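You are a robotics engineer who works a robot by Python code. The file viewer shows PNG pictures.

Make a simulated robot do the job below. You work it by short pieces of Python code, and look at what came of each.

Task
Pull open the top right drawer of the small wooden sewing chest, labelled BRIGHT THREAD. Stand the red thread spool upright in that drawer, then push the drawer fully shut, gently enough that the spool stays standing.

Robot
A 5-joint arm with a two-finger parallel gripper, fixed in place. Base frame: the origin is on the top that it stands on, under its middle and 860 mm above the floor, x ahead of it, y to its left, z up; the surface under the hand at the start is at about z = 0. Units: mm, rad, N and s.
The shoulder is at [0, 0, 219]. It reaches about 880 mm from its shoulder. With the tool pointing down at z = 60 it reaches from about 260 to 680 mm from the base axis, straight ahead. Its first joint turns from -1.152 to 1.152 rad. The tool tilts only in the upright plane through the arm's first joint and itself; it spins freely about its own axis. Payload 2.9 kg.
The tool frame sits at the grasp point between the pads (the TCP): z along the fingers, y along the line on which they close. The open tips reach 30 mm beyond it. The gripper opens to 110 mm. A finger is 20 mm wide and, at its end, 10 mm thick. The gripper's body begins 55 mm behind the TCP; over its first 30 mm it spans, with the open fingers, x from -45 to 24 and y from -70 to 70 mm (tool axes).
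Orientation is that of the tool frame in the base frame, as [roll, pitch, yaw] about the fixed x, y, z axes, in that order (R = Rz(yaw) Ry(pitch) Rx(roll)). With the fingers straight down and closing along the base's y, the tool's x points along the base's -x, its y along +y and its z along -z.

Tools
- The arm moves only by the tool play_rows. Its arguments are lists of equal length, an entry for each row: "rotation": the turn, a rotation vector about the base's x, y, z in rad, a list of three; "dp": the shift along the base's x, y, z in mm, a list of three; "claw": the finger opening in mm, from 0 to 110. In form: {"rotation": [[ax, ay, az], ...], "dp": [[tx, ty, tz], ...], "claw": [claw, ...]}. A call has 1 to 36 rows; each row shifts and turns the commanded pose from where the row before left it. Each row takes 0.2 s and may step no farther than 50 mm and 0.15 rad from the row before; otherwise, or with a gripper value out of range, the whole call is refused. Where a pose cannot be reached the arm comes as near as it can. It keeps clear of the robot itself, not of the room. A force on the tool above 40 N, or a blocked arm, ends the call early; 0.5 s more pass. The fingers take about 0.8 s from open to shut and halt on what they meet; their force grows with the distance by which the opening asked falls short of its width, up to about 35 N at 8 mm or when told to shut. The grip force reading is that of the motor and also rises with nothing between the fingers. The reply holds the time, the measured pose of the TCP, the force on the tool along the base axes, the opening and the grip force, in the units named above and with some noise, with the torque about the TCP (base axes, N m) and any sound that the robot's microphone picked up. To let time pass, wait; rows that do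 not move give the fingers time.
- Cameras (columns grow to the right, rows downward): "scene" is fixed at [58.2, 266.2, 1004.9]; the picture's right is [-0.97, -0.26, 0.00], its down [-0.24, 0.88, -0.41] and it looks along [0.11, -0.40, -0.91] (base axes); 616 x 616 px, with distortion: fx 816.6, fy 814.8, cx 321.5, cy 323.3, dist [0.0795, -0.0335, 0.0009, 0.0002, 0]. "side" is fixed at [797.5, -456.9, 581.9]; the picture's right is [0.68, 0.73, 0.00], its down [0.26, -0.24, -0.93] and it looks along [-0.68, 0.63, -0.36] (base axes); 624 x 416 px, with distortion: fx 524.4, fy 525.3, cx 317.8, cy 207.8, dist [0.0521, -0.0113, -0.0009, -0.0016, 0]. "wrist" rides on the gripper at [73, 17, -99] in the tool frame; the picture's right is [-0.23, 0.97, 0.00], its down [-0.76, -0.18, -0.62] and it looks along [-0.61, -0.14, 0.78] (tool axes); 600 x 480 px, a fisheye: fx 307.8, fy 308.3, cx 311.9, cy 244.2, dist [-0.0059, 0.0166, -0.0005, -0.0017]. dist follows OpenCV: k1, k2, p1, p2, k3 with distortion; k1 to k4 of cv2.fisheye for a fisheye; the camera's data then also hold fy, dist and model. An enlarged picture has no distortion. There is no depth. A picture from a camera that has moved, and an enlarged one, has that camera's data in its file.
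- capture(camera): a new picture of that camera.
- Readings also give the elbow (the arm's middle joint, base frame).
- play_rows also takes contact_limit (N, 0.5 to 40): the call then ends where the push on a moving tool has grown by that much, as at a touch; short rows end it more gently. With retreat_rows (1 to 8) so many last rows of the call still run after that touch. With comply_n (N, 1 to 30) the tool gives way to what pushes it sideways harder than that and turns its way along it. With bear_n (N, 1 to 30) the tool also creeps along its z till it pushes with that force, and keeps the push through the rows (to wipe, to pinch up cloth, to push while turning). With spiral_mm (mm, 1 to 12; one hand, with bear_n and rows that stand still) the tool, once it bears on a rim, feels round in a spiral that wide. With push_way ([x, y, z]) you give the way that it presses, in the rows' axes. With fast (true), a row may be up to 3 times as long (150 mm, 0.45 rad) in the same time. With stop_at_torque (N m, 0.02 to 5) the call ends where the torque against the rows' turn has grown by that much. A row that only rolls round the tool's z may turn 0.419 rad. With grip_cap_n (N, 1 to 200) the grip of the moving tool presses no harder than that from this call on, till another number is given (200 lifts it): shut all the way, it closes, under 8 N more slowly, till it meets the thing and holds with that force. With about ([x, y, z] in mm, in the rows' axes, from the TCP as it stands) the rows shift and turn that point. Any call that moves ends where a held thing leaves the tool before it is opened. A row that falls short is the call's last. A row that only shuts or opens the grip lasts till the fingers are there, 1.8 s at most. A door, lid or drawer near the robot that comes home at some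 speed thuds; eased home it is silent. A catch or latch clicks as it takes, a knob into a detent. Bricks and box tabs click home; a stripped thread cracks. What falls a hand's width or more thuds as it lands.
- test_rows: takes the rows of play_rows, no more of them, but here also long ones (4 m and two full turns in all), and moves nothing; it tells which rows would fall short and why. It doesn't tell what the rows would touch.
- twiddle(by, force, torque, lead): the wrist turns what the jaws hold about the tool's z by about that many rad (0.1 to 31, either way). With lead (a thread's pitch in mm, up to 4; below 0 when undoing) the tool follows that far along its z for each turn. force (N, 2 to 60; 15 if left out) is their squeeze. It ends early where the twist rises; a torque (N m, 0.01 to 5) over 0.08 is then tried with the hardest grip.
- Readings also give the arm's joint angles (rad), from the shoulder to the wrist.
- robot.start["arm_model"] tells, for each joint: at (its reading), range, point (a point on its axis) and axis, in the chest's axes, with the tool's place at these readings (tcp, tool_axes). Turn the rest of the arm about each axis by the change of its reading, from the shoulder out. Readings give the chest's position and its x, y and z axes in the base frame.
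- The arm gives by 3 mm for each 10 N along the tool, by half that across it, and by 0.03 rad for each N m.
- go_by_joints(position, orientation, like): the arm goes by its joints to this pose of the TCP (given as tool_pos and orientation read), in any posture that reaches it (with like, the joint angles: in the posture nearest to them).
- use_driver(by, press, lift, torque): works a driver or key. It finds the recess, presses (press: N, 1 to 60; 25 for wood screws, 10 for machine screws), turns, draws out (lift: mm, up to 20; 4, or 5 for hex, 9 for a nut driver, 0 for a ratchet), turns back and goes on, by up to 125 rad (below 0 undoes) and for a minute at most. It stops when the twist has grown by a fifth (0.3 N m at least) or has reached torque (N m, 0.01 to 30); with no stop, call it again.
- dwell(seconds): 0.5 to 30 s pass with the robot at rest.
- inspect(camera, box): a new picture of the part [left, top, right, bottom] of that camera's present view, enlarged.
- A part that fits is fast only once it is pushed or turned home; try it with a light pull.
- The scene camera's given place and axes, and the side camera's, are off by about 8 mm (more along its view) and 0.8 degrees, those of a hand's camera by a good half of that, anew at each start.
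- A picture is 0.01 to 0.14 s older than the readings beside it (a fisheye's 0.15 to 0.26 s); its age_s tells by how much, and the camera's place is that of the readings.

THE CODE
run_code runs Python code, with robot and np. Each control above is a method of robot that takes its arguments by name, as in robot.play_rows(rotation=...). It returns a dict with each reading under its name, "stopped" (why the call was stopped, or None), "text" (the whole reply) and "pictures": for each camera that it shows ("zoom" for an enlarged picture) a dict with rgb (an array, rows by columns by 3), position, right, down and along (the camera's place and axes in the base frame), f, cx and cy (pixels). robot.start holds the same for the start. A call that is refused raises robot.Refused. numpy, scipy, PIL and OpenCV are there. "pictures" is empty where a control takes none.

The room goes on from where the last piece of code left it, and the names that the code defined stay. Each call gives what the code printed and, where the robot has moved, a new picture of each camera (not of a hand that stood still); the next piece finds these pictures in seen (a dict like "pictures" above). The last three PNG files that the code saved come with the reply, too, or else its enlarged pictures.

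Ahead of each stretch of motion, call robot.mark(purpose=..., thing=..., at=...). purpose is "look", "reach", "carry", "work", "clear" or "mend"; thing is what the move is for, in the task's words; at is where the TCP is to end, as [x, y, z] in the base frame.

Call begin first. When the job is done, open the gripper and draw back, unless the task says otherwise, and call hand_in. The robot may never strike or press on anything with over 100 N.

Request:
begin()

```text
The code runs in /workdir/runs/start0.
time_s: 0.0
tool_pos: [366.9, -99.4, 464.8]
orientation: [3.141, -0.001, -3.14]
force: [0.2, -0.7, 0.4]
torque: [0.02, 0.03, 0.03]
grip_width: 110.0
grasp_force: 0.2
joint angles: [0.265, 0.082, 0.0, 1.248, 0.0, 1.813, -0.265]
elbow: [55.8, -15.6, 554.8]
chest position: [-0.0, 0.3, 219.8]
chest axes: [[1.0, 0.0, 0.0], [0.0, 1.0, 0.0], [0.0, 0.0, 1.0]]
at 0 s; pictures: scene, wrist, side
```

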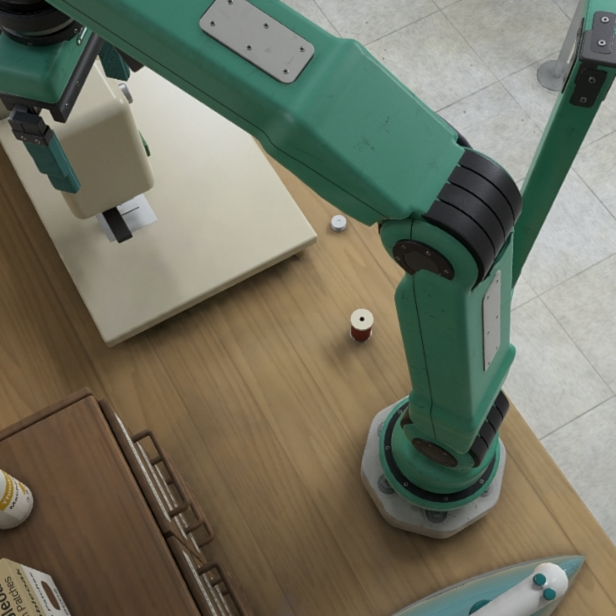

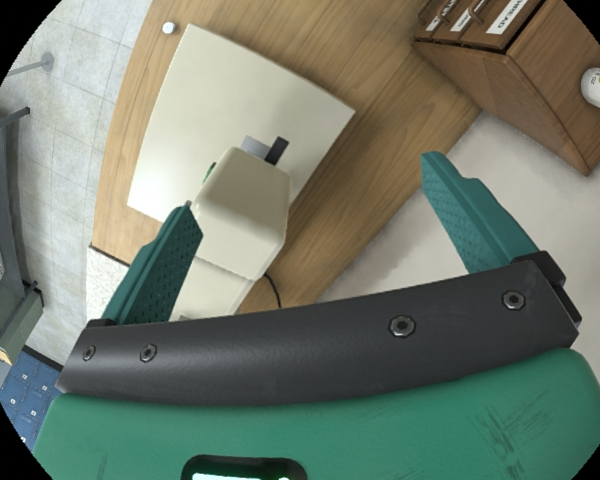

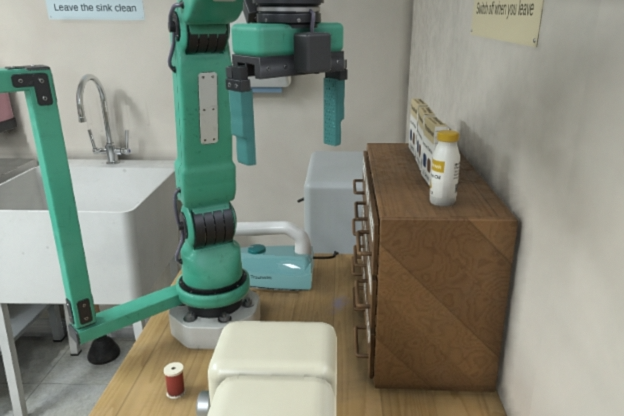

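```python
import json
s=robot.start
for k,v in s.items():
    if k!='pictures': print(k, v)
for c,p in s['pictures'].items():
    print(c, {k:(v if k!='rgb' else v.shape) for k,v in p.items()})
r=robot.inspect(camera='scene', box=[0,360,280,616])
r2=robot.inspect(camera='side', box=[320,130,460,400])
r3=robot.inspect(camera='wrist', box=[400,0,600,160])
```

```text
stopped None
text time_s: 0.0
tool_pos: [366.9, -99.4, 464.8]
orientation: [3.141, -0.001, -3.14]
force: [0.2, -0.7, 0.4]
torque: [0.02, 0.03, 0.03]
grip_width: 110.0
grasp_force: 0.2
joint angles: [0.265, 0.082, 0.0, 1.248, 0.0, 1.813, -0.265]
elbow: [55.8, -15.6, 554.8]
chest position: [-0.0, 0.3, 219.8]
chest axes: [[1.0, 0.0, 0.0], [0.0, 1.0, 0.0], [0.0, 0.0, 1.0]]
time_s 0.0
tool_pos [366.9, -99.4, 464.8]
orientation [3.141, -0.001, -3.14]
force [0.2, -0.7, 0.4]
torque [0.02, 0.03, 0.03]
grip_width 110.0
grasp_force 0.2
joint angles [0.265, 0.082, 0.0, 1.248, 0.0, 1.813, -0.265]
elbow [55.8, -15.6, 554.8]
chest position [-0.0, 0.3, 219.8]
chest axes [[1.0, 0.0, 0.0], [0.0, 1.0, 0.0], [0.0, 0.0, 1.0]]
arm_model {'at': [0.26512, 0.08186, 0.0, 1.24704, 0.0, 1.81252, -0.26512], 'range': [[-1.11701, 1.11701], [-1.46608, 2.05949], [0.0, 0.0], [0.03491, 2.56563], [0.0, 0.0], [-1.8675, 2.16421], [-3.00197, 3.00197]], 'point': [[0.0, 0.0, -119.0], [0.0, 0.0, 0.0], [8.1, -2.2, 101.7], [54.8, -14.9, 336.5], [150.0, -40.7, 390.8], [366.7, -99.6, 446.1], [366.7, -99.6, 380.1]], 'axis': [[0.0, 0.0, -1.0], [0.262, 0.9651, 0.0], [0.0, 0.0, 0.0], [0.262, 0.9651, 0.0], [0.0, 0.0, 0.0], [0.262, 0.9651, 0.0], [0.0001, 0.0, -1.0]], 'slides': [False, False, False, False, False, False, False], 'tcp': [366.7, -99.6, 245.1], 'tool_axes': [[-1.0, -0.0001, -0.0001], [-0.0001, 1.0, 0.0], [0.0001, 0.0, -1.0]]}
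scene {'position': array([  58.2,  266.2, 1004.9]), 'right': array([-0.9659, -0.2589,  0.    ]), 'down': array([-0.236 ,  0.8805, -0.4111]), 'along': array([ 0.1064, -0.3971, -0.9116]), 'f': 816.6, 'cx': 321.5, 'cy': 323.3, 'fy': 814.8, 'dist': array([ 0.0795, -0.0335,  0.0009,  0.0002,  0.    ]), 'model': 'radial', 'age_s': 0.105, 'rgb': (616, 616, 3)}
wrist {'position': array([293.9, -82.7, 561.4]), 'right': array([0.2265, 0.9741, 0.0014]), 'down': array([ 0.7613, -0.1779,  0.6236]), 'along': array([ 0.6076, -0.1402, -0.7818]), 'f': 307.8, 'cx': 311.9, 'cy': 244.2, 'fy': 308.3, 'dist': array([-0.0059,  0.0166, -0.0005, -0.0017]), 'model': 'fisheye', 'age_s': 0.197, 'rgb': (480, 600, 3)}
side {'position': array([ 797.5, -456.9,  581.9]), 'right': array([0.6793, 0.7339, 0.    ]), 'down': array([ 0.2646, -0.2449, -0.9327]), 'along': array([-0.6845,  0.6336, -0.3605]), 'f': 524.4, 'cx': 317.8, 'cy': 207.8, 'fy': 525.3, 'dist': array([ 0.0521, -0.0113, -0.0009, -0.0016,  0.    ]), 'model': 'radial', 'age_s': 0.126, 'rgb': (416, 624, 3)}
at 0 s; pictures: 002_zoom.png, 003_zoom.png, 004_zoom.png
```

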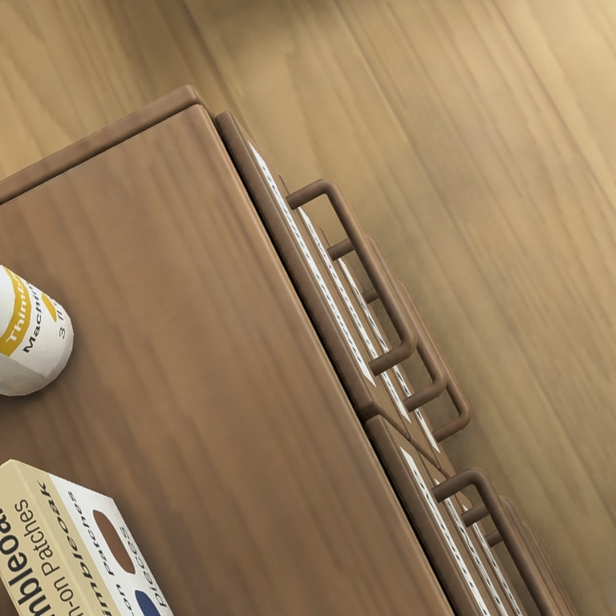

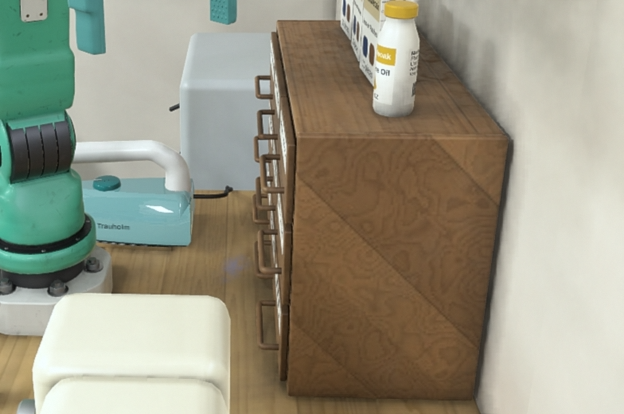

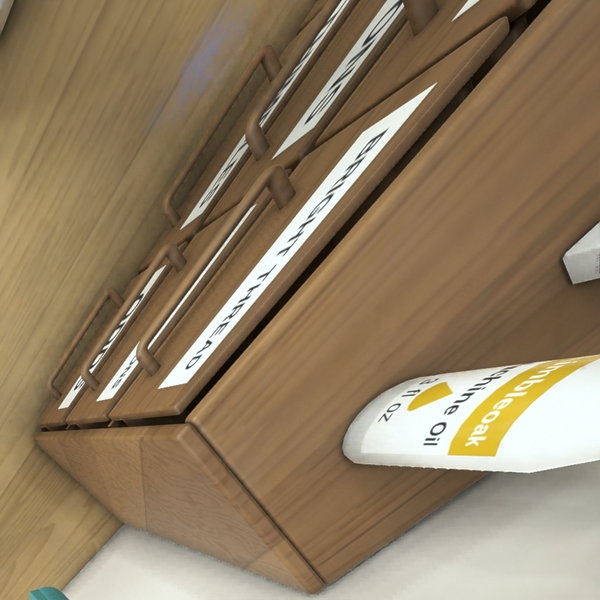

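```python
import cv2
from PIL import Image
from scipy.spatial.transform import Rotation as Rot
np.set_printoptions(precision=3, suppress=True)
def ray(p,u,v):
    f=p['f']; fy=p.get('fy',f)
    K=np.array([[f,0,p['cx']],[0,fy,p['cy']],[0,0,1.]])
    pt=np.array([[[u,v]]],float)
    m=p.get('model')
    if m=='fisheye': x,y=cv2.fisheye.undistortPoints(pt,K,np.array(p['dist'],float))[0,0]
    elif m=='radial': x,y=cv2.undistortPoints(pt,K,np.array(p['dist'],float))[0,0]
    else: x,y=(u-p['cx'])/f,(v-p['cy'])/fy
    d=x*np.array(p['right'])+y*np.array(p['down'])+np.array(p['along'])
    return np.array(p['position'],float), d/np.linalg.norm(d)
def proj(p,P):
    P=np.atleast_2d(np.array(P,float))-np.array(p['position'])
    c=np.stack([P@np.array(p['right']),P@np.array(p['down']),P@np.array(p['along'])],1)
    f=p['f']; fy=p.get('fy',f)
    K=np.array([[f,0,p['cx']],[0,fy,p['cy']],[0,0,1.]])
    m=p.get('model')
    if m=='fisheye': uv=cv2.fisheye.projectPoints(c[None],np.zeros(3),np.zeros(3),K,np.array(p['dist'],float))[0][0]
    elif m=='radial': uv=cv2.projectPoints(c,np.zeros(3),np.zeros(3),K,np.array(p['dist'],float))[0][:,0]
    else: uv=np.stack([c[:,0]/c[:,2]*f+p['cx'],c[:,1]/c[:,2]*fy+p['cy']],1)
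    return uv
def onz(p,u,v,z):
    o,d=ray(p,u,v); return o+d*(z-o[2])/d[2]
def tri(*obs):
    A=np.zeros((3,3));b=np.zeros(3);R=[]
    for p,u,v in obs:
        o,d=ray(p,u,v);M=np.eye(3)-np.outer(d,d);A+=M;b+=M@o;R.append((o,M))
    X=np.linalg.solve(A,b)
    return X,[round(float(np.linalg.norm(M@(X-o))),1) for o,M in R]
P0=robot.start['pictures']
Z1=r['pictures']['zoom'];Z2=r2['pictures']['zoom'];Z3=r3['pictures']['zoom']
for z in (Z1,Z2,Z3): print({k:(v if k!='rgb' else v.shape) for k,v in z.items()})
print('spool top',tri((P0['scene'],362,319),(P0['side'],173,368)))
print('chest corner',tri((Z1,190,86),(Z2,297,137),(Z3,188,427)))
A1=robot.inspect(camera='scene', box=[312,275,412,375])['pictures']['zoom']
A2=robot.inspect(camera='side', box=[122,345,226,415])['pictures']['zoom']
A3=robot.inspect(camera='side', box=[310,190,430,270])['pictures']['zoom']
```

```text
{'position': array([  58.2,  266.2, 1004.9]), 'right': array([-0.966, -0.259,  0.   ]), 'down': array([-0.236,  0.88 , -0.411]), 'along': array([ 0.106, -0.397, -0.912]), 'f': 1817.4, 'cx': 707.4, 'cy': -55.4, 'age_s': 0.105, 'rgb': (616, 616, 3)}
{'position': array([ 797.5, -456.9,  581.9]), 'right': array([0.679, 0.734, 0.   ]), 'down': array([ 0.265, -0.245, -0.933]), 'along': array([-0.684,  0.634, -0.36 ]), 'f': 808.7, 'cx': 200.8, 'cy': 119.5, 'age_s': 0.126, 'rgb': (414, 624, 3)}
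{'position': array([293.9, -82.7, 561.4]), 'right': array([0.227, 0.974, 0.001]), 'down': array([ 0.761, -0.178,  0.624]), 'along': array([ 0.608, -0.14 , -0.782]), 'f': 323.3, 'cx': -93.5, 'cy': 693.1, 'age_s': 0.197, 'rgb': (600, 600, 3)}
spool top (array([ 127.006, -162.687,   44.499]), [10.1, 10.1])
chest corner (array([334.007,  84.717, 296.081]), [10.4, 9.6, 7.6])
at 0 s; pictures: 005_zoom.png, 006_zoom.png, 007_zoom.png
```

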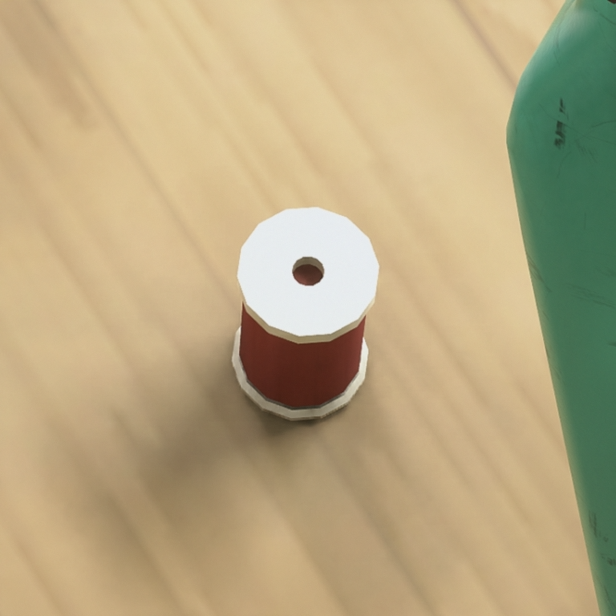

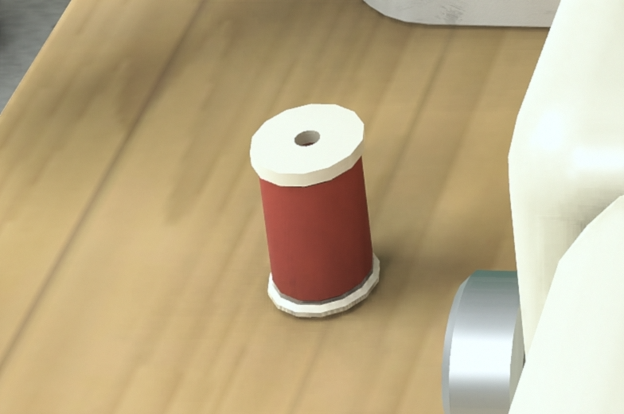

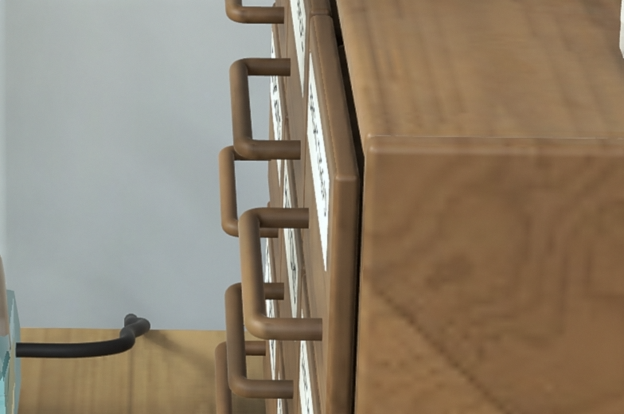

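```python
B1=robot.inspect(camera='scene', box=[0,30,180,210])['pictures']['zoom']
B2=robot.inspect(camera='side', box=[205,60,375,175])['pictures']['zoom']
B3=robot.inspect(camera='side', box=[150,265,280,355])['pictures']['zoom']
```

```text
at 0 s; pictures: 008_zoom.png, 009_zoom.png, 010_zoom.png
```

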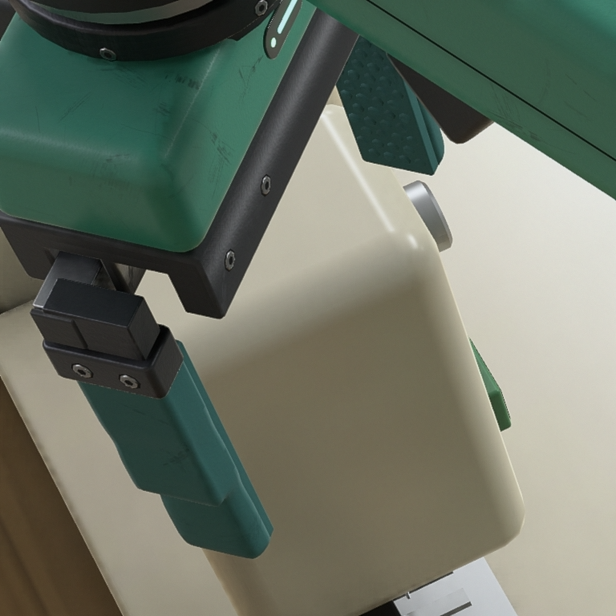

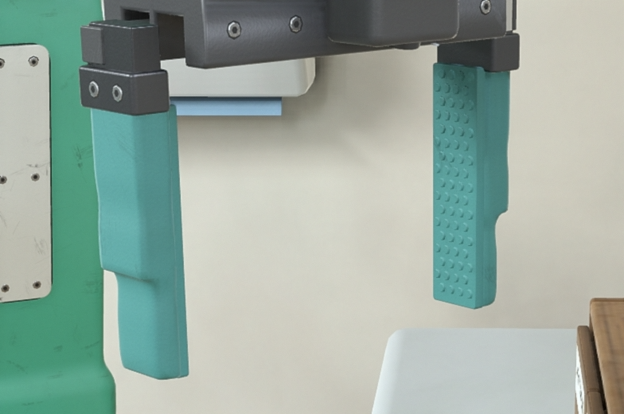

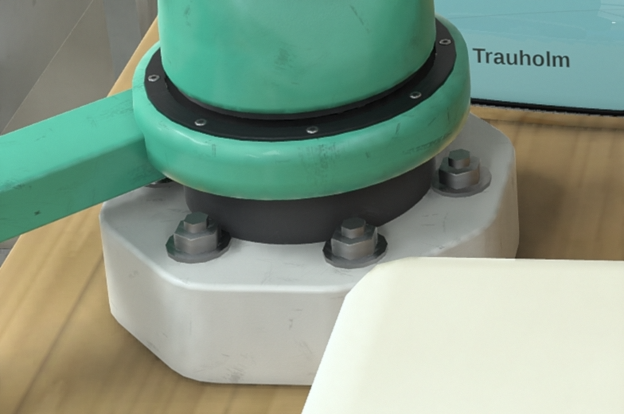

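```python
C1=robot.inspect(camera='scene', box=[350,380,520,550])['pictures']['zoom']
C2=robot.inspect(camera='scene', box=[70,380,240,550])['pictures']['zoom']
C3=robot.inspect(camera='wrist', box=[140,0,380,192])['pictures']['zoom']
```

```text
at 0 s; pictures: 011_zoom.png, 012_zoom.png, 013_zoom.png
```

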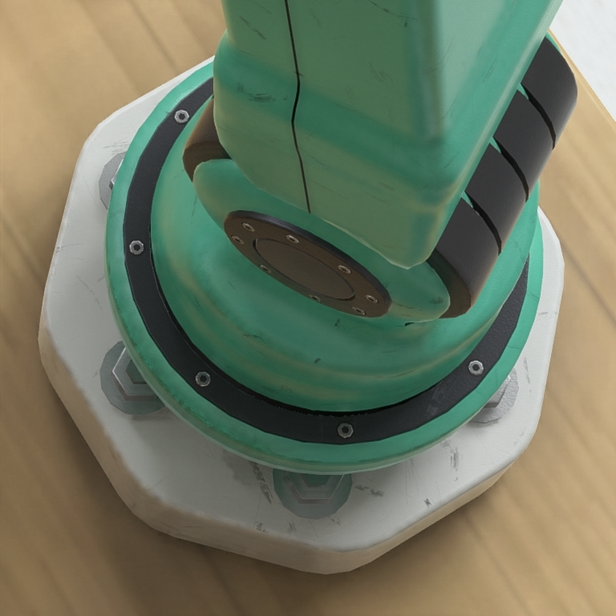

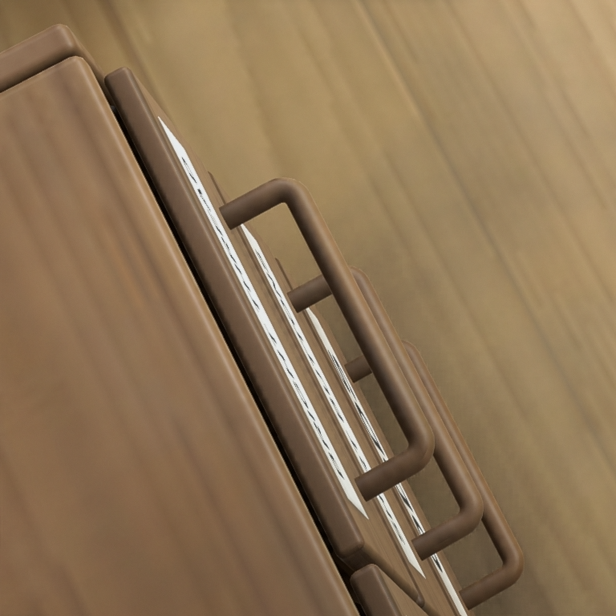

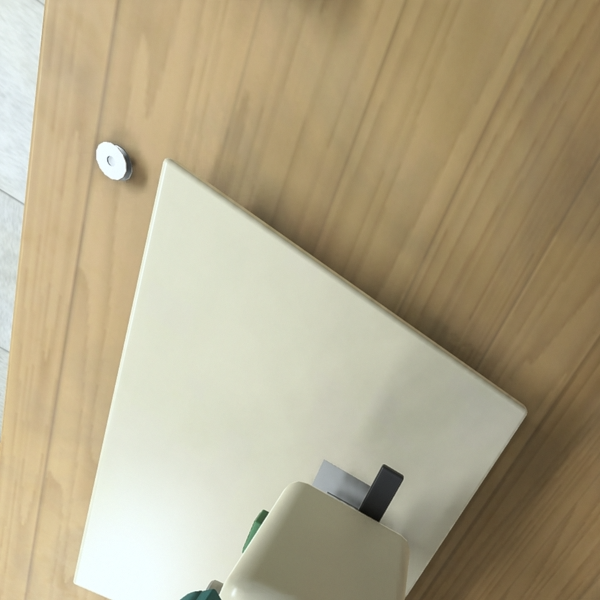

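```python
from scipy.optimize import least_squares
def Rtool(o): return Rot.from_euler('xyz',o).as_matrix()
for z in (Z1,A1,B1,C1,C2,P0['scene']): z['cam']='scene'
for z in (Z2,A2,A3,B2,B3,P0['side']): z['cam']='side'
for z in (Z3,C3,P0['wrist']): z['cam']='wrist'; z['Rt']=Rtool(robot.start['orientation'])
def corr(p,cal):
    c=cal[p['cam']]; t=c[:3]; w=c[3:]
    if p['cam']=='wrist': t=p['Rt']@t; w=p['Rt']@w
    R=Rot.from_rotvec(w).as_matrix()
    q=dict(p); q['position']=np.array(p['position'])+t
    for k in ('right','down','along'): q[k]=R@np.array(p[k])
    return q
known=[(B2,434,299,[356.9,-44.4,434.8]),(B2,476,309,[376.9,-44.4,434.8]),(B2,188,375,[376.9,-154.4,434.8]),
       (B1,364,160,[376.9,-154.4,434.8]),(B1,433,175,[356.9,-154.4,434.8]),(B1,273,534,[356.9,-44.4,434.8])]
pts={'spool_top':[(A1,308,271),(A2,307,138)],
 'lab_un':[(Z3,187,382),(C2,159,117),(A3,328,182)],
 'lab_ln':[(Z3,159,388),(C2,183,148),(A3,326,272)],
 'lab_uf':[(Z3,437,83),(C2,345,492),(A3,310,53)],
 'lab_lf':[(Z3,362,132),(C2,368,519),(A3,308,130)],
 'post_n':[(Z3,153,368),(C2,226,216),(A3,322,329)],
 'post_f':[(Z3,285,197),(C2,362,488),(A3,308,218)],
 'bar_n':[(Z3,139,349),(C2,288,186),(A3,255,328)],
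 'bar_f':[(Z3,273,171),(C2,424,458),(A3,250,217)],
 'corner':[(Z3,188,427),(C2,66,25),(A3,366,150)],
 'bobbin':[(C3,111,160),(P0['scene'],339,221)],
 'bed1':[(C3,166,159),(P0['scene'],317,237)],
 'bed2':[(C3,527,411),(P0['scene'],109,344)],
}
for k,v in pts.items(): print(k,tri(*v))
for p,u,v,X in known: print(proj(p,X),u,v)
for p,L in ((C1,[(181,117),(137,247),(203,379),(346,430),(476,367)]),(B3,[(153,78),(201,122),(312,129),(416,95),(445,42)])):
    for u,v in L:
        X=onz(p,u,v,100);print(X,np.hypot(*X[:2]),np.degrees(np.arctan2(X[1],X[0])))
D1=robot.inspect(camera='wrist', box=[380,120,500,216])['pictures']['zoom']
D2=robot.inspect(camera='wrist', box=[130,170,250,266])['pictures']['zoom']
D3=robot.inspect(camera='scene', box=[90,150,370,380])['pictures']['zoom']
```

```text
spool_top (array([ 127.243, -162.492,   44.237]), [10.4, 10.4])
lab_un (array([311.259,  94.53 , 274.432]), [4.9, 10.1, 9.6])
lab_ln (array([311.807,  94.202, 245.813]), [5.0, 10.4, 9.9])
lab_uf (array([232.358, 172.776, 275.291]), [6.8, 10.0, 11.3])
lab_lf (array([231.752, 173.318, 246.214]), [5.5, 10.0, 11.3])
post_n (array([301.619, 103.206, 220.067]), [5.2, 10.3, 11.1])
post_f (array([241.293, 163.03 , 220.302]), [6.1, 10.1, 11.9])
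bar_n (array([287.869,  90.404, 220.063]), [4.9, 9.7, 9.8])
bar_f (array([228.329, 151.082, 220.313]), [5.4, 9.9, 10.5])
corner (array([333.875,  84.596, 296.263]), [7.6, 10.8, 10.0])
bobbin (array([ 193.399, -320.974,   11.577]), [5.2, 5.2])
bed1 (array([ 209.611, -263.801,   56.205]), [4.4, 4.4])
bed2 (array([417.793, -42.981,  76.05 ]), [6.2, 6.2])
[[422.491 283.932]] 434 299
[[465.584 294.988]] 476 309
[[184.658 360.073]] 188 375
[[319.68  177.912]] 364 160
[[393.121 193.974]] 433 175
[[228.641 545.916]] 273 534
[ 47.297 -42.527 100.   ] 63.6043485117225 -41.96014282924899
[ 51.191   2.49  100.   ] 51.25120459058527 2.7845334803818065
[ 22.216  37.743 100.   ] 43.7957063416332 59.51853108774669
[-23.256  41.755 100.   ] 47.79441727483371 119.1156413581956
[-57.977  12.403 100.   ] 59.28880184931853 167.9251623844131
[-10.456 -56.741 100.   ] 57.69607664574222 -100.44101043408462
[ 33.781 -60.507 100.   ] 69.29873491524053 -60.825355853002804
[ 67.878 -31.557 100.   ] 74.85525744426148 -24.93430670369589
[ 73.326  13.438 100.   ] 74.54698968860528 10.385366531276132
[ 44.748  47.806 100.   ] 65.4812702555156 46.89228443892081
at 0 s; pictures: 014_zoom.png, 015_zoom.png, 016_zoom.png
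```

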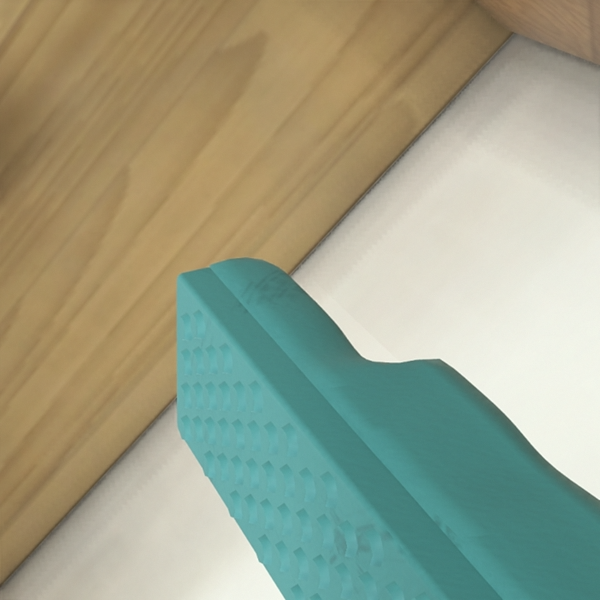

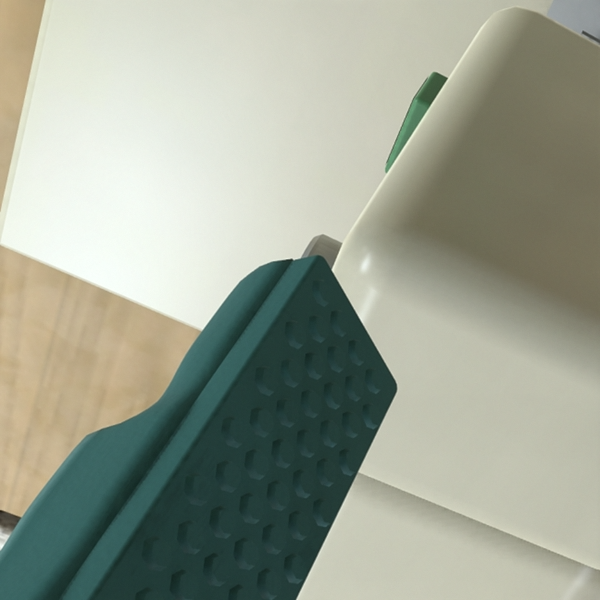

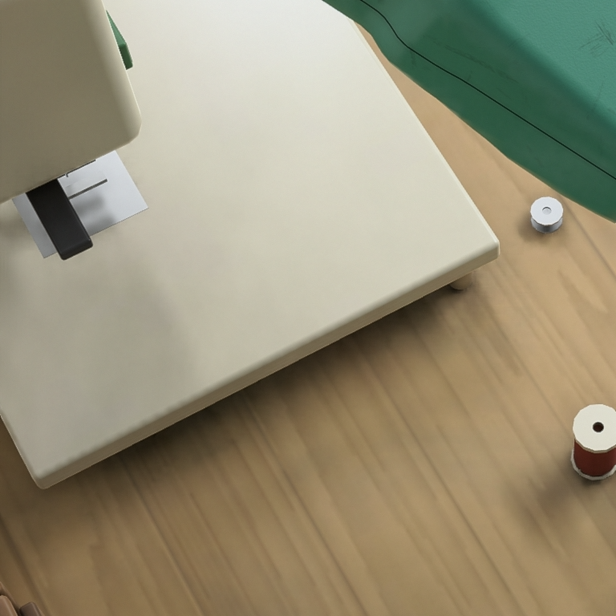

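```python
for z in (D1,D2): z['cam']='wrist'; z['Rt']=Rtool(robot.start['orientation'])
D3['cam']='scene'
known+=[(D1,178,274,[356.9,-44.4,434.8]),(D1,178,432,[376.9,-44.4,434.8]),(D2,321,254,[356.9,-154.4,434.8]),(D2,398,388,[376.9,-154.4,434.8])]
pts['bobbin']=[(C3,111,160),(D3,547,210)]
pts['bed1']=[(C3,166,159),(D3,499,244)]
pts['bed2']=[(C3,527,411),(D3,41,479)]
pts['plate']=[(C3,324,460),(D3,148,208)]
ring=[(C1,u,v) for u,v in [(181,117),(137,247),(203,379),(346,430),(476,367)]]+[(B3,u,v) for u,v in [(153,78),(201,122),(312,129),(416,95),(445,42)]]
def rres(p,u,v,X,cal):
    o,d=ray(corr(p,cal),u,v); e=np.array(X)-o
    return e-d*(e@d)
def solve(pts,known,ring,extra=None,verbose=True):
    names=list(pts)
    x0=np.concatenate([np.zeros(18),[60,110]]+[tri(*pts[k])[0] for k in names])
    def un(x):
        return {'scene':x[:6],'side':x[6:12],'wrist':x[12:18]}, x[18:20], {k:x[20+3*i:23+3*i] for i,k in enumerate(names)}
    def F(x):
        cal,rg,X=un(x); R=[]
        for c,s in (('scene',1),('side',1),('wrist',.55)):
            R+=list(cal[c][:3]/(6*s))+list(cal[c][3:]/(0.009*s))
        for p,u,v,Y in known: R+=list(rres(p,u,v,Y,cal)/0.8)
        for k in names:
            for p,u,v in pts[k]: R+=list(rres(p,u,v,X[k],cal)/(1.5 if k in('corner','bed1','bed2') else 0.6))
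        for p,u,v in ring:
            Y=onz(corr(p,cal),u,v,rg[1]); R.append((np.hypot(*Y[:2])-rg[0])/0.7)
        for a,b in (('lab_un','lab_uf'),('lab_ln','lab_lf'),('post_n','post_f'),('bar_n','bar_f')): R.append((X[a][2]-X[b][2])/0.5)
        R.append((X['bed1'][2]-X['bed2'][2])/1.5)
        if extra: R+=list(extra(cal,X))
        return np.array(R)
    S=least_squares(F,x0,x_scale=np.concatenate([[1,1,1,.002,.002,.002]*3,np.ones(len(x0)-18)]),loss='soft_l1',f_scale=2)
    cal,rg,X=un(S.x)
    if verbose:
        print('cost',S.cost,'n',len(S.fun)); print(cal,rg)
        for k in names: print(k,X[k],[round(float(np.linalg.norm(rres(p,u,v,X[k],cal))),1) for p,u,v in pts[k]])
        print([round(float(np.linalg.norm(rres(p,u,v,Y,cal))),1) for p,u,v,Y in known])
        for p,u,v in ring:
            Y=onz(corr(p,cal),u,v,rg[1]); print(round(np.hypot(*Y[:2]),1),round(np.degrees(np.arctan2(Y[1],Y[0])),1),end=' | ')
    return cal,X
cal,X=solve(pts,known,ring)
```

```text
cost 30.930378448339987 n 174
{'scene': array([ 1.616,  0.666, 12.161,  0.018, -0.004,  0.003]), 'side': array([-0.572,  3.894, -0.235,  0.004,  0.005,  0.009]), 'wrist': array([-7.072,  2.399,  4.114, -0.005,  0.006,  0.003])} [ 59.75  100.078]
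spool_top [ 128.052 -154.812   46.275] [0.2, 0.2]
lab_un [313.815  98.652 277.757] [0.5, 0.3, 0.3]
lab_ln [314.189  98.76  249.09 ] [0.4, 0.2, 0.1]
lab_uf [234.578 177.514 277.82 ] [1.1, 0.4, 0.8]
lab_lf [233.822 178.363 249.03 ] [0.5, 0.3, 0.3]
post_n [303.903 108.146 223.358] [1.3, 0.3, 1.0]
post_f [243.341 168.268 223.293] [1.1, 0.2, 0.8]
bar_n [290.207  95.276 223.303] [0.2, 0.6, 0.5]
bar_f [230.388 156.256 223.234] [0.7, 0.3, 0.8]
corner [336.516  88.329 299.573] [2.8, 1.7, 2.2]
bobbin [ 199.356 -309.289   10.298] [0.1, 0.1]
bed1 [ 215.585 -253.821   54.253] [0.2, 0.2]
bed2 [431.096 -36.141  54.326] [1.5, 1.5]
plate [ 431.449 -223.081   52.904] [0.1, 0.1]
[0.8, 0.4, 1.0, 0.9, 0.5, 1.7, 0.4, 0.4, 0.3, 0.7]
60.0 -27.5 | 59.6 17.0 | 59.5 62.3 | 59.5 107.8 | 59.6 152.9 | 59.8 -116.7 | 59.9 -72.2 | 59.4 -27.6 | 60.3 17.6 | 59.9 62.3 |
at 0 s; pictures: none, as the robot has not moved
```

```python
def onplane(p,u,v,nrm,c):
    o,d=ray(p,u,v); nrm=np.array(nrm,float); return o+d*(c-o@nrm)/(d@nrm)
c=lambda p: corr(p,cal)
# chest top front edge in the scene zoom
e1=onz(c(Z1),207,108,300); e2=onz(c(Z1),452,612,300)
print(e1,e2,np.degrees(np.arctan2(*(e2-e1)[[1,0]])))
e1s=onz(c(Z2),297,135,300); e2s=onz(c(Z2),277,21,300); print(e1s,e2s,np.degrees(np.arctan2(*(e2s-e1s)[[1,0]])))
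e3s=onz(c(Z2),512,138,300); print(e3s,np.linalg.norm(e3s-e1s),np.degrees(np.arctan2(*(e3s-e1s)[[1,0]])))
ang=np.radians(45)
S=np.array([np.cos(ang),np.sin(ang),0]); T=np.array([-np.sin(ang),np.cos(ang),0]); Zv=np.array([0,0,1.])
st=lambda X: np.array([np.dot(X,S),np.dot(X,T),X[2]])
W=lambda s,t,z: s*S+t*T+z*Zv
for k in X: print(k,st(X[k]))
print('top edge',st(e1),st(e2),st(e1s),st(e2s),st(e3s))
print('drawer front top corners',st(tri((c(A3),337,178),(c(C2),128,68))[0]),st(tri((c(A3),359,178),(c(C2),106,77))[0]),st(tri((c(A3),310,17),(c(C2),363,545))[0]))
# rectified view from above at the bar's height
E1=robot.inspect(camera='scene', box=[110,420,213,523])['pictures']['zoom']; E1['cam']='scene'
def rect(p,z,s0,s1,t0,t1,k=6):
    ss,tt=np.meshgrid(np.arange(s0,s1,1/k),np.arange(t0,t1,1/k))
    P=ss[...,None]*S+tt[...,None]*T+z*Zv
    uv=proj(c(p),P.reshape(-1,3)).reshape(*ss.shape,2).astype(np.float32)
    im=cv2.remap(p['rgb'],uv[...,0],uv[...,1],cv2.INTER_CUBIC)
    for s in range(int(np.ceil(s0/10))*10,int(s1),10):
        cv2.line(im,(int((s-s0)*k),0),(int((s-s0)*k),12),(255,0,0),1); cv2.putText(im,str(s),(int((s-s0)*k)-10,24),0,.35,(255,255,0))
    for t in range(int(np.ceil(t0/10))*10,int(t1),10):
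        cv2.line(im,(0,int((t-t0)*k)),(12,int((t-t0)*k)),(255,0,0),1); cv2.putText(im,str(t),(14,int((t-t0)*k)+4),0,.35,(255,255,0))
    return im
Image.fromarray(rect(E1,223.3,240,320,-150,-40,8)).save('rect.png')
# finger profile (side picture), plane x = 356.9 / 376.9
for nm,u,v,x in (('tip outer',122,367,356.9),('below step',117,275,356.9),('step',102,268,356.9),('top',91,109,356.9),('mount',80,105,354.5),('step2',146,281,376.9),('mount2',133,115,379.3),('mount in',168,112,379.3),('body',204,68,390.9)):
    print(nm,onplane(c(B2),u,v,[1,0,0],x)-np.array([366.9,-154.4,464.8]))
E2=robot.inspect(camera='side', box=[205,0,375,115])['pictures']['zoom']; E2['cam']='side'
Image.fromarray(E2['rgb']).save('e2.png')
```

```text
[327.7    94.686 300.   ] [167.51 254.86 300.  ] 135.00284131993612
[337.599  86.034 300.   ] [ 22.977 399.661 300.   ] 135.0907233185881
[476.821 227.523 300.   ] 198.49973063406338 45.462522803030005
spool_top [ -18.922 -200.015   46.275]
lab_un [ 291.658 -152.143  277.757]
lab_ln [ 291.999 -152.331  249.09 ]
lab_uf [291.393 -40.351 277.82 ]
lab_lf [291.459 -39.215 249.03 ]
post_n [ 291.363 -138.421  223.358]
post_f [291.052 -53.085 223.293]
bar_n [ 272.578 -137.837  223.303]
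bar_f [273.398 -52.419 223.234]
corner [ 300.411 -175.495  299.573]
bobbin [ -77.734 -359.667   10.298]
bed1 [ -27.036 -331.92    54.253]
bed2 [ 279.276 -330.386   54.326]
plate [ 147.338 -462.822   52.904]
top edge [ 298.672 -164.765  300.   ] [298.661  61.766 300.   ] [ 299.554 -177.883  300.   ] [298.85  266.356 300.   ] [ 498.047 -176.28   300.   ]
drawer front top corners [ 292.784 -165.306  284.408] [ 298.835 -165.796  284.714] [291.977 -25.341 284.395]
tip outer [-10.     -9.681 -30.059]
below step [-10.     -9.61   -3.553]
step [-10.    -14.379  -0.839]
top [-10.    -14.868  42.54 ]
mount [-12.4   -16.707  43.523]
step2 [ 10.    -13.622  -1.15 ]
mount2 [ 12.4   -16.645  43.556]
mount in [12.4   -5.609 43.236]
body [24.    -1.881 55.298]
at 0 s; pictures: rect.png, e2.png
```

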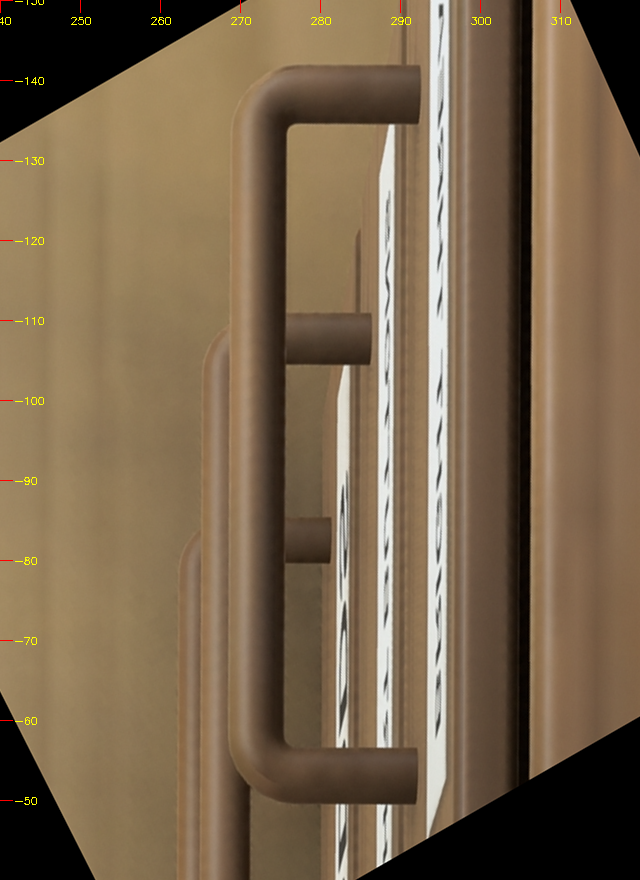

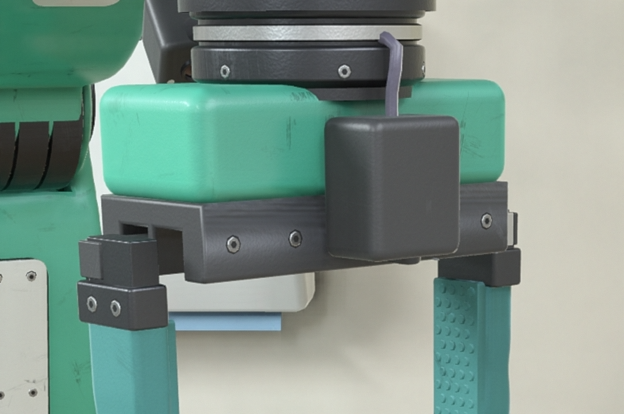

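```python
def frame(P,tilt,xhint=None,yperp=None):
    # tilt>0: fingers point away from the base
    az=np.arctan2(P[1],P[0]); rad=np.array([np.cos(az),np.sin(az),0])
    z=np.sin(tilt)*rad-np.cos(tilt)*Zv
    h=-rad if xhint is None else np.array(xhint,float)
    x=h-z*(h@z); x/=np.linalg.norm(x)
    return np.stack([x,np.cross(z,x),z],1)
L1=np.hypot(56.8,336.5);L2=np.hypot(380-56.8,109.6)
a1_0=np.arctan2(56.8,336.5);a2_0=np.arctan2(380-56.8,109.6)
def ik(P,tilt):
    r=np.hypot(P[0],P[1])-201*np.sin(tilt); z=P[2]+201*np.cos(tilt)-219.7
    d=np.hypot(r,z); e=np.arccos((d*d-L1*L1-L2*L2)/(2*L1*L2))
    a1=np.arctan2(r,z)-np.arctan2(L2*np.sin(e),L1+L2*np.cos(e)); a2=a1+e
    return np.array([-np.arctan2(P[1],P[0]),a1-a1_0+0.08186,e-(a2_0-a1_0)+1.24704,(np.pi-tilt-a2)-(np.pi-a2_0)+1.81252]),(L1*np.sin(a1),219.7+L1*np.cos(a1))
cmdP=np.array(robot.start['tool_pos']); cmdR=Rtool(robot.start['orientation'])
def test(poses):
    P,R=cmdP,cmdR; ro=[];dp=[];cl=[]
    for Q,M,w in poses:
        ro.append(Rot.from_matrix(M@R.T).as_rotvec().tolist()); dp.append((Q-P).tolist()); cl.append(w); P,R=Q,M
    return robot.test_rows(rotation=ro,dp=dp,claw=cl)['text']
for d,tl in ((0,16),(60,14),(115,12),(115,10),(115,8),(125,8),(125,5),(135,5)):
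    bar=W(272.2-d,-95.6,223.3); R=frame(bar,np.radians(tl),T); P=bar-22*R[:,2]
    print(d,tl,P,ik(P,np.radians(tl)),test([(P+[0,0,150],R,14),(P,R,14)]))
for z,tl in ((45,-12),(45,-15),(45,-18),(45,-22),(55,-14)):
    g=np.array([128.05,-154.8,z-15]); R=frame(g,np.radians(tl)); P=g-15*R[:,2]
    print('spool',z,tl,P,ik(P,np.radians(tl)),test([(P+[0,0,250],R,50),(P+[0,0,100],R,50),(P,R,50)]))
for s_,tl in ((215,-15),(225,-15),(225,-18)):
    g=W(s_,-95.6,235); R=frame(g,np.radians(tl)); P=g-15*R[:,2]
    print('place',s_,tl,P,ik(P,np.radians(tl)),ik(P+[0,0,110],np.radians(tl))[0],test([(P+[0,0,110],R,50),(P,R,50)]))
for nm,u,v,x in (('box near bottom',378,262,411.9),('box far bottom',459,250,411.9),('box near top',375,125,411.9),('box root',327,255,390.9),('green near bottom',205,202,393),('green top',205,90,393)):
    print(nm,onplane(c(E2),u,v,[1,0,0],x)-np.array([366.9,-99.4,464.8]))
```

```text
0 16 [254.607 122.25  244.448] (array([-0.448, -0.371,  2.354,  0.88 ]), (np.float64(-96.21667764688414), np.float64(547.115395091))) would fall short: row 1 (row 1: the arm can't take that pose from this posture; short by 172.0 mm and 0.628 rad; another posture of the arm reaches the last pose)
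60 14 [212.67   80.563 244.647] (array([-0.362, -0.545,  2.455,  0.987]), (np.float64(-151.52410344810704), np.float64(525.4759573188306))) would fall short: row 1 (row 1: the arm can't take that pose from this posture; short by 165.0 mm and 0.611 rad; another posture of the arm reaches the last pose)
115 12 [174.313  42.475 244.819] (array([-0.239, -0.708,  2.527,  1.113]), (np.float64(-199.1259800167598), np.float64(496.84136119021457))) would fall short: row 1 (row 1: the arm can't take that pose from this posture; short by 125.0 mm and 0.471 rad; another posture of the arm reaches the last pose)
115 10 [175.045  42.653 244.966] (array([-0.239, -0.678,  2.51 ,  1.135]), (np.float64(-190.74018011622707), np.float64(502.6782212277638))) every row is in reach
115 8 [175.782  42.833 245.086] (array([-0.239, -0.649,  2.494,  1.157]), (np.float64(-182.255049086381), np.float64(508.21618166494727))) every row is in reach
125 8 [168.691  35.85  245.086] (array([-0.209, -0.682,  2.508,  1.176]), (np.float64(-191.86547030933926), np.float64(501.916461785942))) every row is in reach
125 5 [169.81   36.088 245.216] (array([-0.209, -0.637,  2.484,  1.207]), (np.float64(-178.98410125616581), np.float64(510.25667519009534))) every row is in reach
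135 5 [162.727  29.078 245.216] (array([-0.177, -0.67 ,  2.499,  1.225]), (np.float64(-188.3880567653775), np.float64(504.24952129315716))) every row is in reach
spool 45 -12 [ 130.038 -157.203   44.672] (array([0.88 , 0.197, 2.572, 0.582]), (np.float64(95.05195238194625), np.float64(547.4554215392634))) would fall short: row 3 (row 3: joint 3 at its end (1 is at the shoulder); short by 13.0 mm and 0.0 rad; no clear posture reaches the last pose from here; it does with the tool turned by [0.209, 0.175, 0.0] rad about the base axes)
spool 45 -15 [ 130.525 -157.791   44.489] (array([0.88 , 0.228, 2.538, 0.637]), (np.float64(105.13163172899128), np.float64(544.3626403052863))) every row is in reach
spool 45 -18 [ 131.004 -158.372   44.266] (array([0.88 , 0.26 , 2.505, 0.691]), (np.float64(115.38950857608563), np.float64(540.8600088905364))) every row is in reach
spool 45 -22 [ 131.632 -159.13    43.908] (array([0.88 , 0.303, 2.46 , 0.762]), (np.float64(129.23516557044667), np.float64(535.5429387844206))) every row is in reach
spool 55 -14 [ 130.363 -157.596   54.554] (array([0.88 , 0.18 , 2.546, 0.659]), (np.float64(89.44019859802519), np.float64(549.0310505779037))) every row is in reach
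place 215 -15 [223.251  85.822 249.489] (array([-0.367, -0.173,  2.175,  1.401]), (np.float64(-29.749749214951784), np.float64(559.660942494351))) [-0.367 -0.233  1.899  1.737] every row is in reach
place 225 -15 [230.299  92.953 249.489] (array([-0.384, -0.145,  2.15 ,  1.398]), (np.float64(-20.327108506173698), np.float64(560.3542215499144))) [-0.384 -0.205  1.876  1.733] every row is in reach
place 225 -18 [230.997  93.235 249.266] (array([-0.384, -0.109,  2.126,  1.439]), (np.float64(-8.105431864433665), np.float64(560.8638784723421))) [-0.384 -0.173  1.856  1.773] every row is in reach
box near bottom [ 45.    -15.713  59.09 ]
box far bottom [45.    13.463 60.025]
box near top [ 45.    -16.409  93.145]
box root [ 24.    -15.498  59.165]
green near bottom [ 26.1   -56.84   75.371]
green top [ 26.1   -55.552 101.969]
at 0 s; pictures: scene, wrist, side
```

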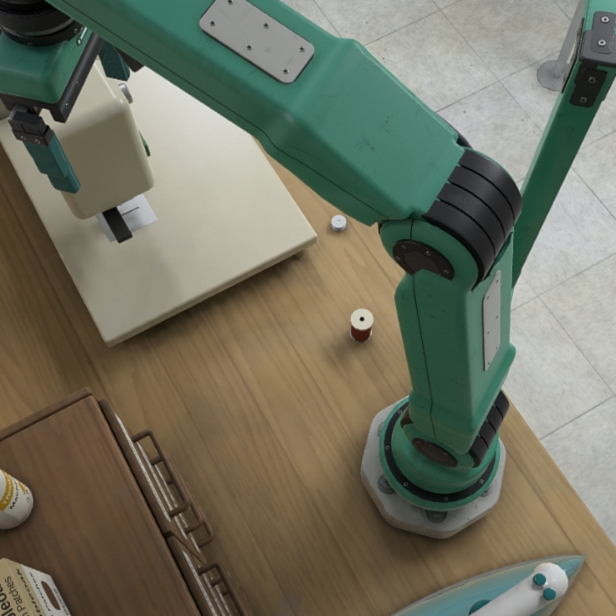

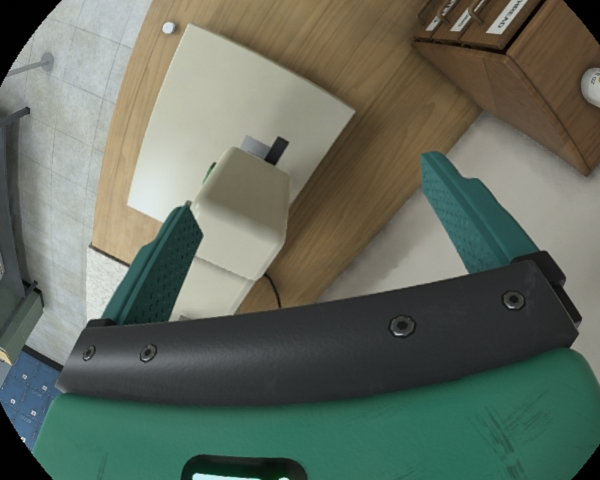

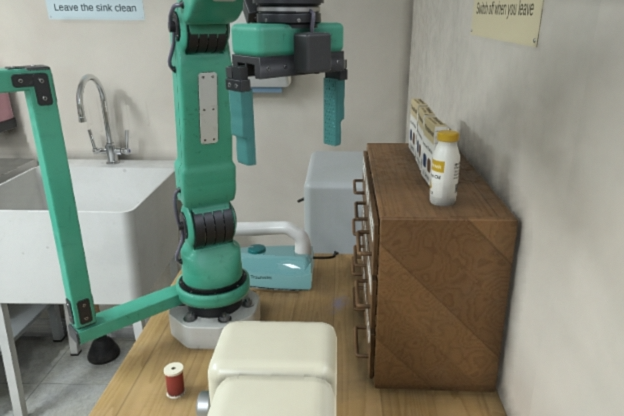

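```python
print('post top',tri((c(P0['scene']),597,45),(c(P0['side']),40,80)))
print('post low',onz(c(P0['side']),80,328,88))
print('bottle foot',st(onz(c(Z2),393,107,300)))
def ease(n):
    u=np.arange(1,n+1)/n; return 0.5-0.5*np.cos(np.pi*u)
def bez(C,m=400):
    from math import comb
    C=np.array(C,float);k=len(C)-1;u=np.linspace(0,1,m)[:,None]
    return sum(comb(k,i)*u**i*(1-u)**(k-i)*C[i] for i in range(k+1))
def along(curve,fr):
    L=np.r_[0,np.cumsum(np.linalg.norm(np.diff(curve,axis=0),axis=1))]
    return np.stack([np.interp(fr*L[-1],L,curve[:,i]) for i in range(3)],1)
def sm(x,a=0,b=1):
    x=np.clip((x-a)/(b-a),0,1); return x*x*(3-2*x)
def rows(poses):
    P,R=cmdP,cmdR; ro=[];dp=[];cl=[]
    for Q,M,w in poses:
        ro.append(Rot.from_matrix(M@R.T).as_rotvec().tolist()); dp.append((Q-P).tolist()); cl.append(float(w)); P,R=Q,M
    return dict(rotation=ro,dp=dp,claw=cl)
def play(poses,**kw):
    global cmdP,cmdR,last
    last=robot.play_rows(**rows(poses),**kw)
    print(last['text'])
    if last['stopped']:
        cmdP=np.array(last['tool_pos']); cmdR=Rtool(last['orientation'])
    else: cmdP,cmdR=poses[-1][0].copy(),poses[-1][1].copy()
    print('cmd',cmdP,'st cmd',st(cmdP),'st meas',st(np.array(last['tool_pos'])),'rot err',Rot.from_matrix(Rtool(last['orientation'])@cmdR.T).as_rotvec())
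    return last
def stats(poses):
    r=rows(poses); print(len(poses),'max step',np.linalg.norm(r['dp'],axis=1).max(),np.linalg.norm(r['rotation'],axis=1).max())
cmdP=np.array([366.8,-99.45,464.8]); cmdR=np.diag([-1.,1,-1])
bar=W(272.2,-95.6,223.3); tl0=np.radians(16); Rg=frame(bar,tl0,T); Pg=bar-22*Rg[:,2]
pre=Pg-28*Rg[:,2]
fr=ease(14)
path=along(bez([cmdP,cmdP+0.45*np.r_[(pre-cmdP)[:2],-60],pre-120*Rg[:,2],pre]),fr)
poses1=[]
for f,Q in zip(fr,path):
    k=sm(f,0,0.85); a=np.pi-k*np.pi/4
    poses1.append((Q,frame(Q,tl0*k,[np.cos(a),np.sin(a),0]),110+(14-110)*min(1,max(0.04,f/0.7))))
for Q,M,w in poses1: print(st(Q),round(w),'tip',st(Q+30*M[:,2]+(w/2+10)*M[:,1]),'body',st(Q-55*M[:,2]+70*M[:,1]))
stats(poses1); print(test(poses1))
```

```text
post top (array([ -23.931, -234.862,  490.226]), [7.8, 7.8])
post low [ -18.517 -239.788   88.   ]
bottle foot [402.696 -96.    300.   ]
[ 190.207 -325.683  463.786] 106 tip [ 234.836 -281.106  433.783] body [ 239.724 -276.202  518.783]
[ 193.47  -313.847  460.699] 103 tip [ 237.408 -270.692  430.662] body [ 243.268 -264.604  515.656]
[ 198.286 -294.752  455.402] 95 tip [ 240.587 -255.862  425.29 ] body [ 249.121 -246.466  510.259]
[ 204.017 -269.422  447.649] 84 tip [ 244.929 -237.227  417.597] body [ 256.98  -223.497  502.521]
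[ 210.158 -239.356  437.09 ] 71 tip [ 249.667 -215.92   407.624] body [ 266.005 -197.887  492.646]
[ 216.429 -206.515  423.283] 57 tip [ 253.678 -192.617  395.183] body [ 274.782 -171.935  480.939]
[ 222.785 -173.312  405.767] 41 tip [ 256.212 -167.81   379.391] body [ 281.9   -147.493  467.117]
[ 229.337 -142.616  384.248] 26 tip [ 257.517 -142.736  358.973] body [ 287.066 -125.743  449.88 ]
[ 236.196 -117.607  359.107] 14 tip [ 259.659 -120.2    333.972] body [ 291.588 -107.76   428.098]
[ 243.186 -100.908  332.262] 14 tip [ 267.222 -103.983  307.73 ] body [296.966 -94.818 402.942]
[249.661 -92.757 307.298] 14 tip [273.829 -95.636 282.873] body [303.05  -87.477 378.338]
[254.813 -90.499 287.719] 14 tip [279.017 -93.267 263.316] body [308.104 -85.425 358.848]
[258.082 -90.704 275.494] 14 tip [282.293 -93.446 251.096] body [311.351 -85.678 346.643]
[259.197 -91.033 271.363] 14 tip [283.409 -93.773 246.965] body [312.464 -86.01  342.513]
14 max step 38.073932926318605 0.1686618739325338
every row is in reach
at 0 s; pictures: scene, wrist, side
```

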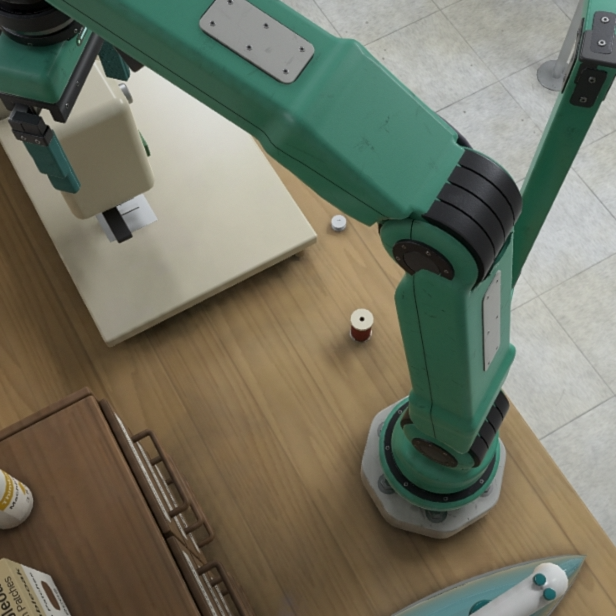

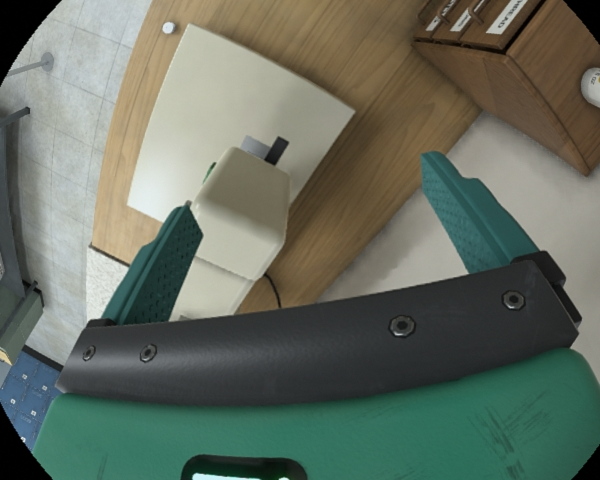

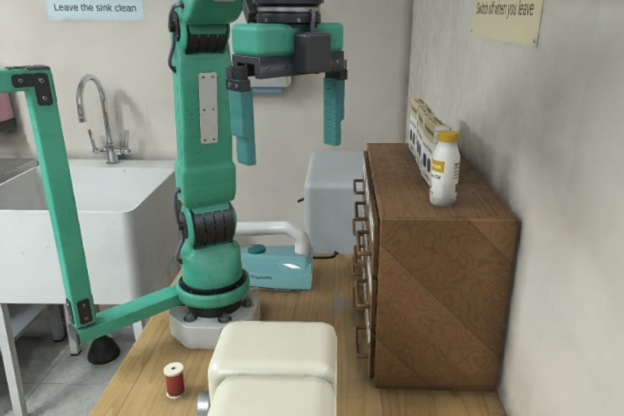

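```python
fr=ease(17)
path=along(bez([cmdP,cmdP+0.45*np.r_[(pre-cmdP)[:2],-60],pre-120*Rg[:,2],pre]),fr)
poses1=[]
for f,Q in zip(fr,path):
    k=sm(f,0,0.85); a=np.pi-k*np.pi/4
    poses1.append((Q,frame(Q,tl0*k,[np.cos(a),np.sin(a),0]),110+(14-110)*min(1,max(0.04,f/0.6))))
print([round(p[2]) for p in poses1]); stats(poses1)
poses1=[(Q,M,14 if w<19 else w) for Q,M,w in poses1]
robot.mark(purpose='reach',thing='handle of the top right drawer, BRIGHT THREAD',at=Pg.tolist())
play(poses1)
def tag(p,cam):
    p['cam']=cam
    if cam=='wrist': p['Rt']=Rtool(last['orientation'])
    return p
def zoom(cam,box): return tag(robot.inspect(camera=cam,box=box)['pictures']['zoom'],cam)
F1=zoom('wrist',[230,110,430,270]); F2=zoom('side',[305,175,425,255])
```

```text
[106, 105, 98, 89, 78, 66, 52, 37, 23, 14, 14, 14, 14, 14, 14, 14, 14]
17 max step 31.575063241606085 0.13741017582118017
time_s: 3.9
tool_pos: [248.1, 117.9, 271.2]
orientation: [2.881, 0.088, 2.332]
force: [-0.2, 0.1, -0.7]
torque: [0.01, -0.01, 0.04]
grip_width: 13.9
grasp_force: 0.0
joint angles: [-0.445, -0.424, 0.0, 2.306, 0.0, 0.984, 1.243]
elbow: [-102.4, -51.1, 540.4]
joints allow a turn about the tool's z of: [1.745, -4.189]
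chest position: [-0.0, 0.3, 219.8]
chest axes: [[1.0, 0.0, 0.0], [0.0, 1.0, 0.0], [0.0, 0.0, 1.0]]
cmd [247.65  118.91  271.363] st cmd [259.197 -91.033 271.363] st meas [258.801 -92.065 271.2  ] rot err [-0.003  0.004 -0.001]
at 4 s; pictures: scene, wrist, side, 039_zoom.png, 040_zoom.png
```

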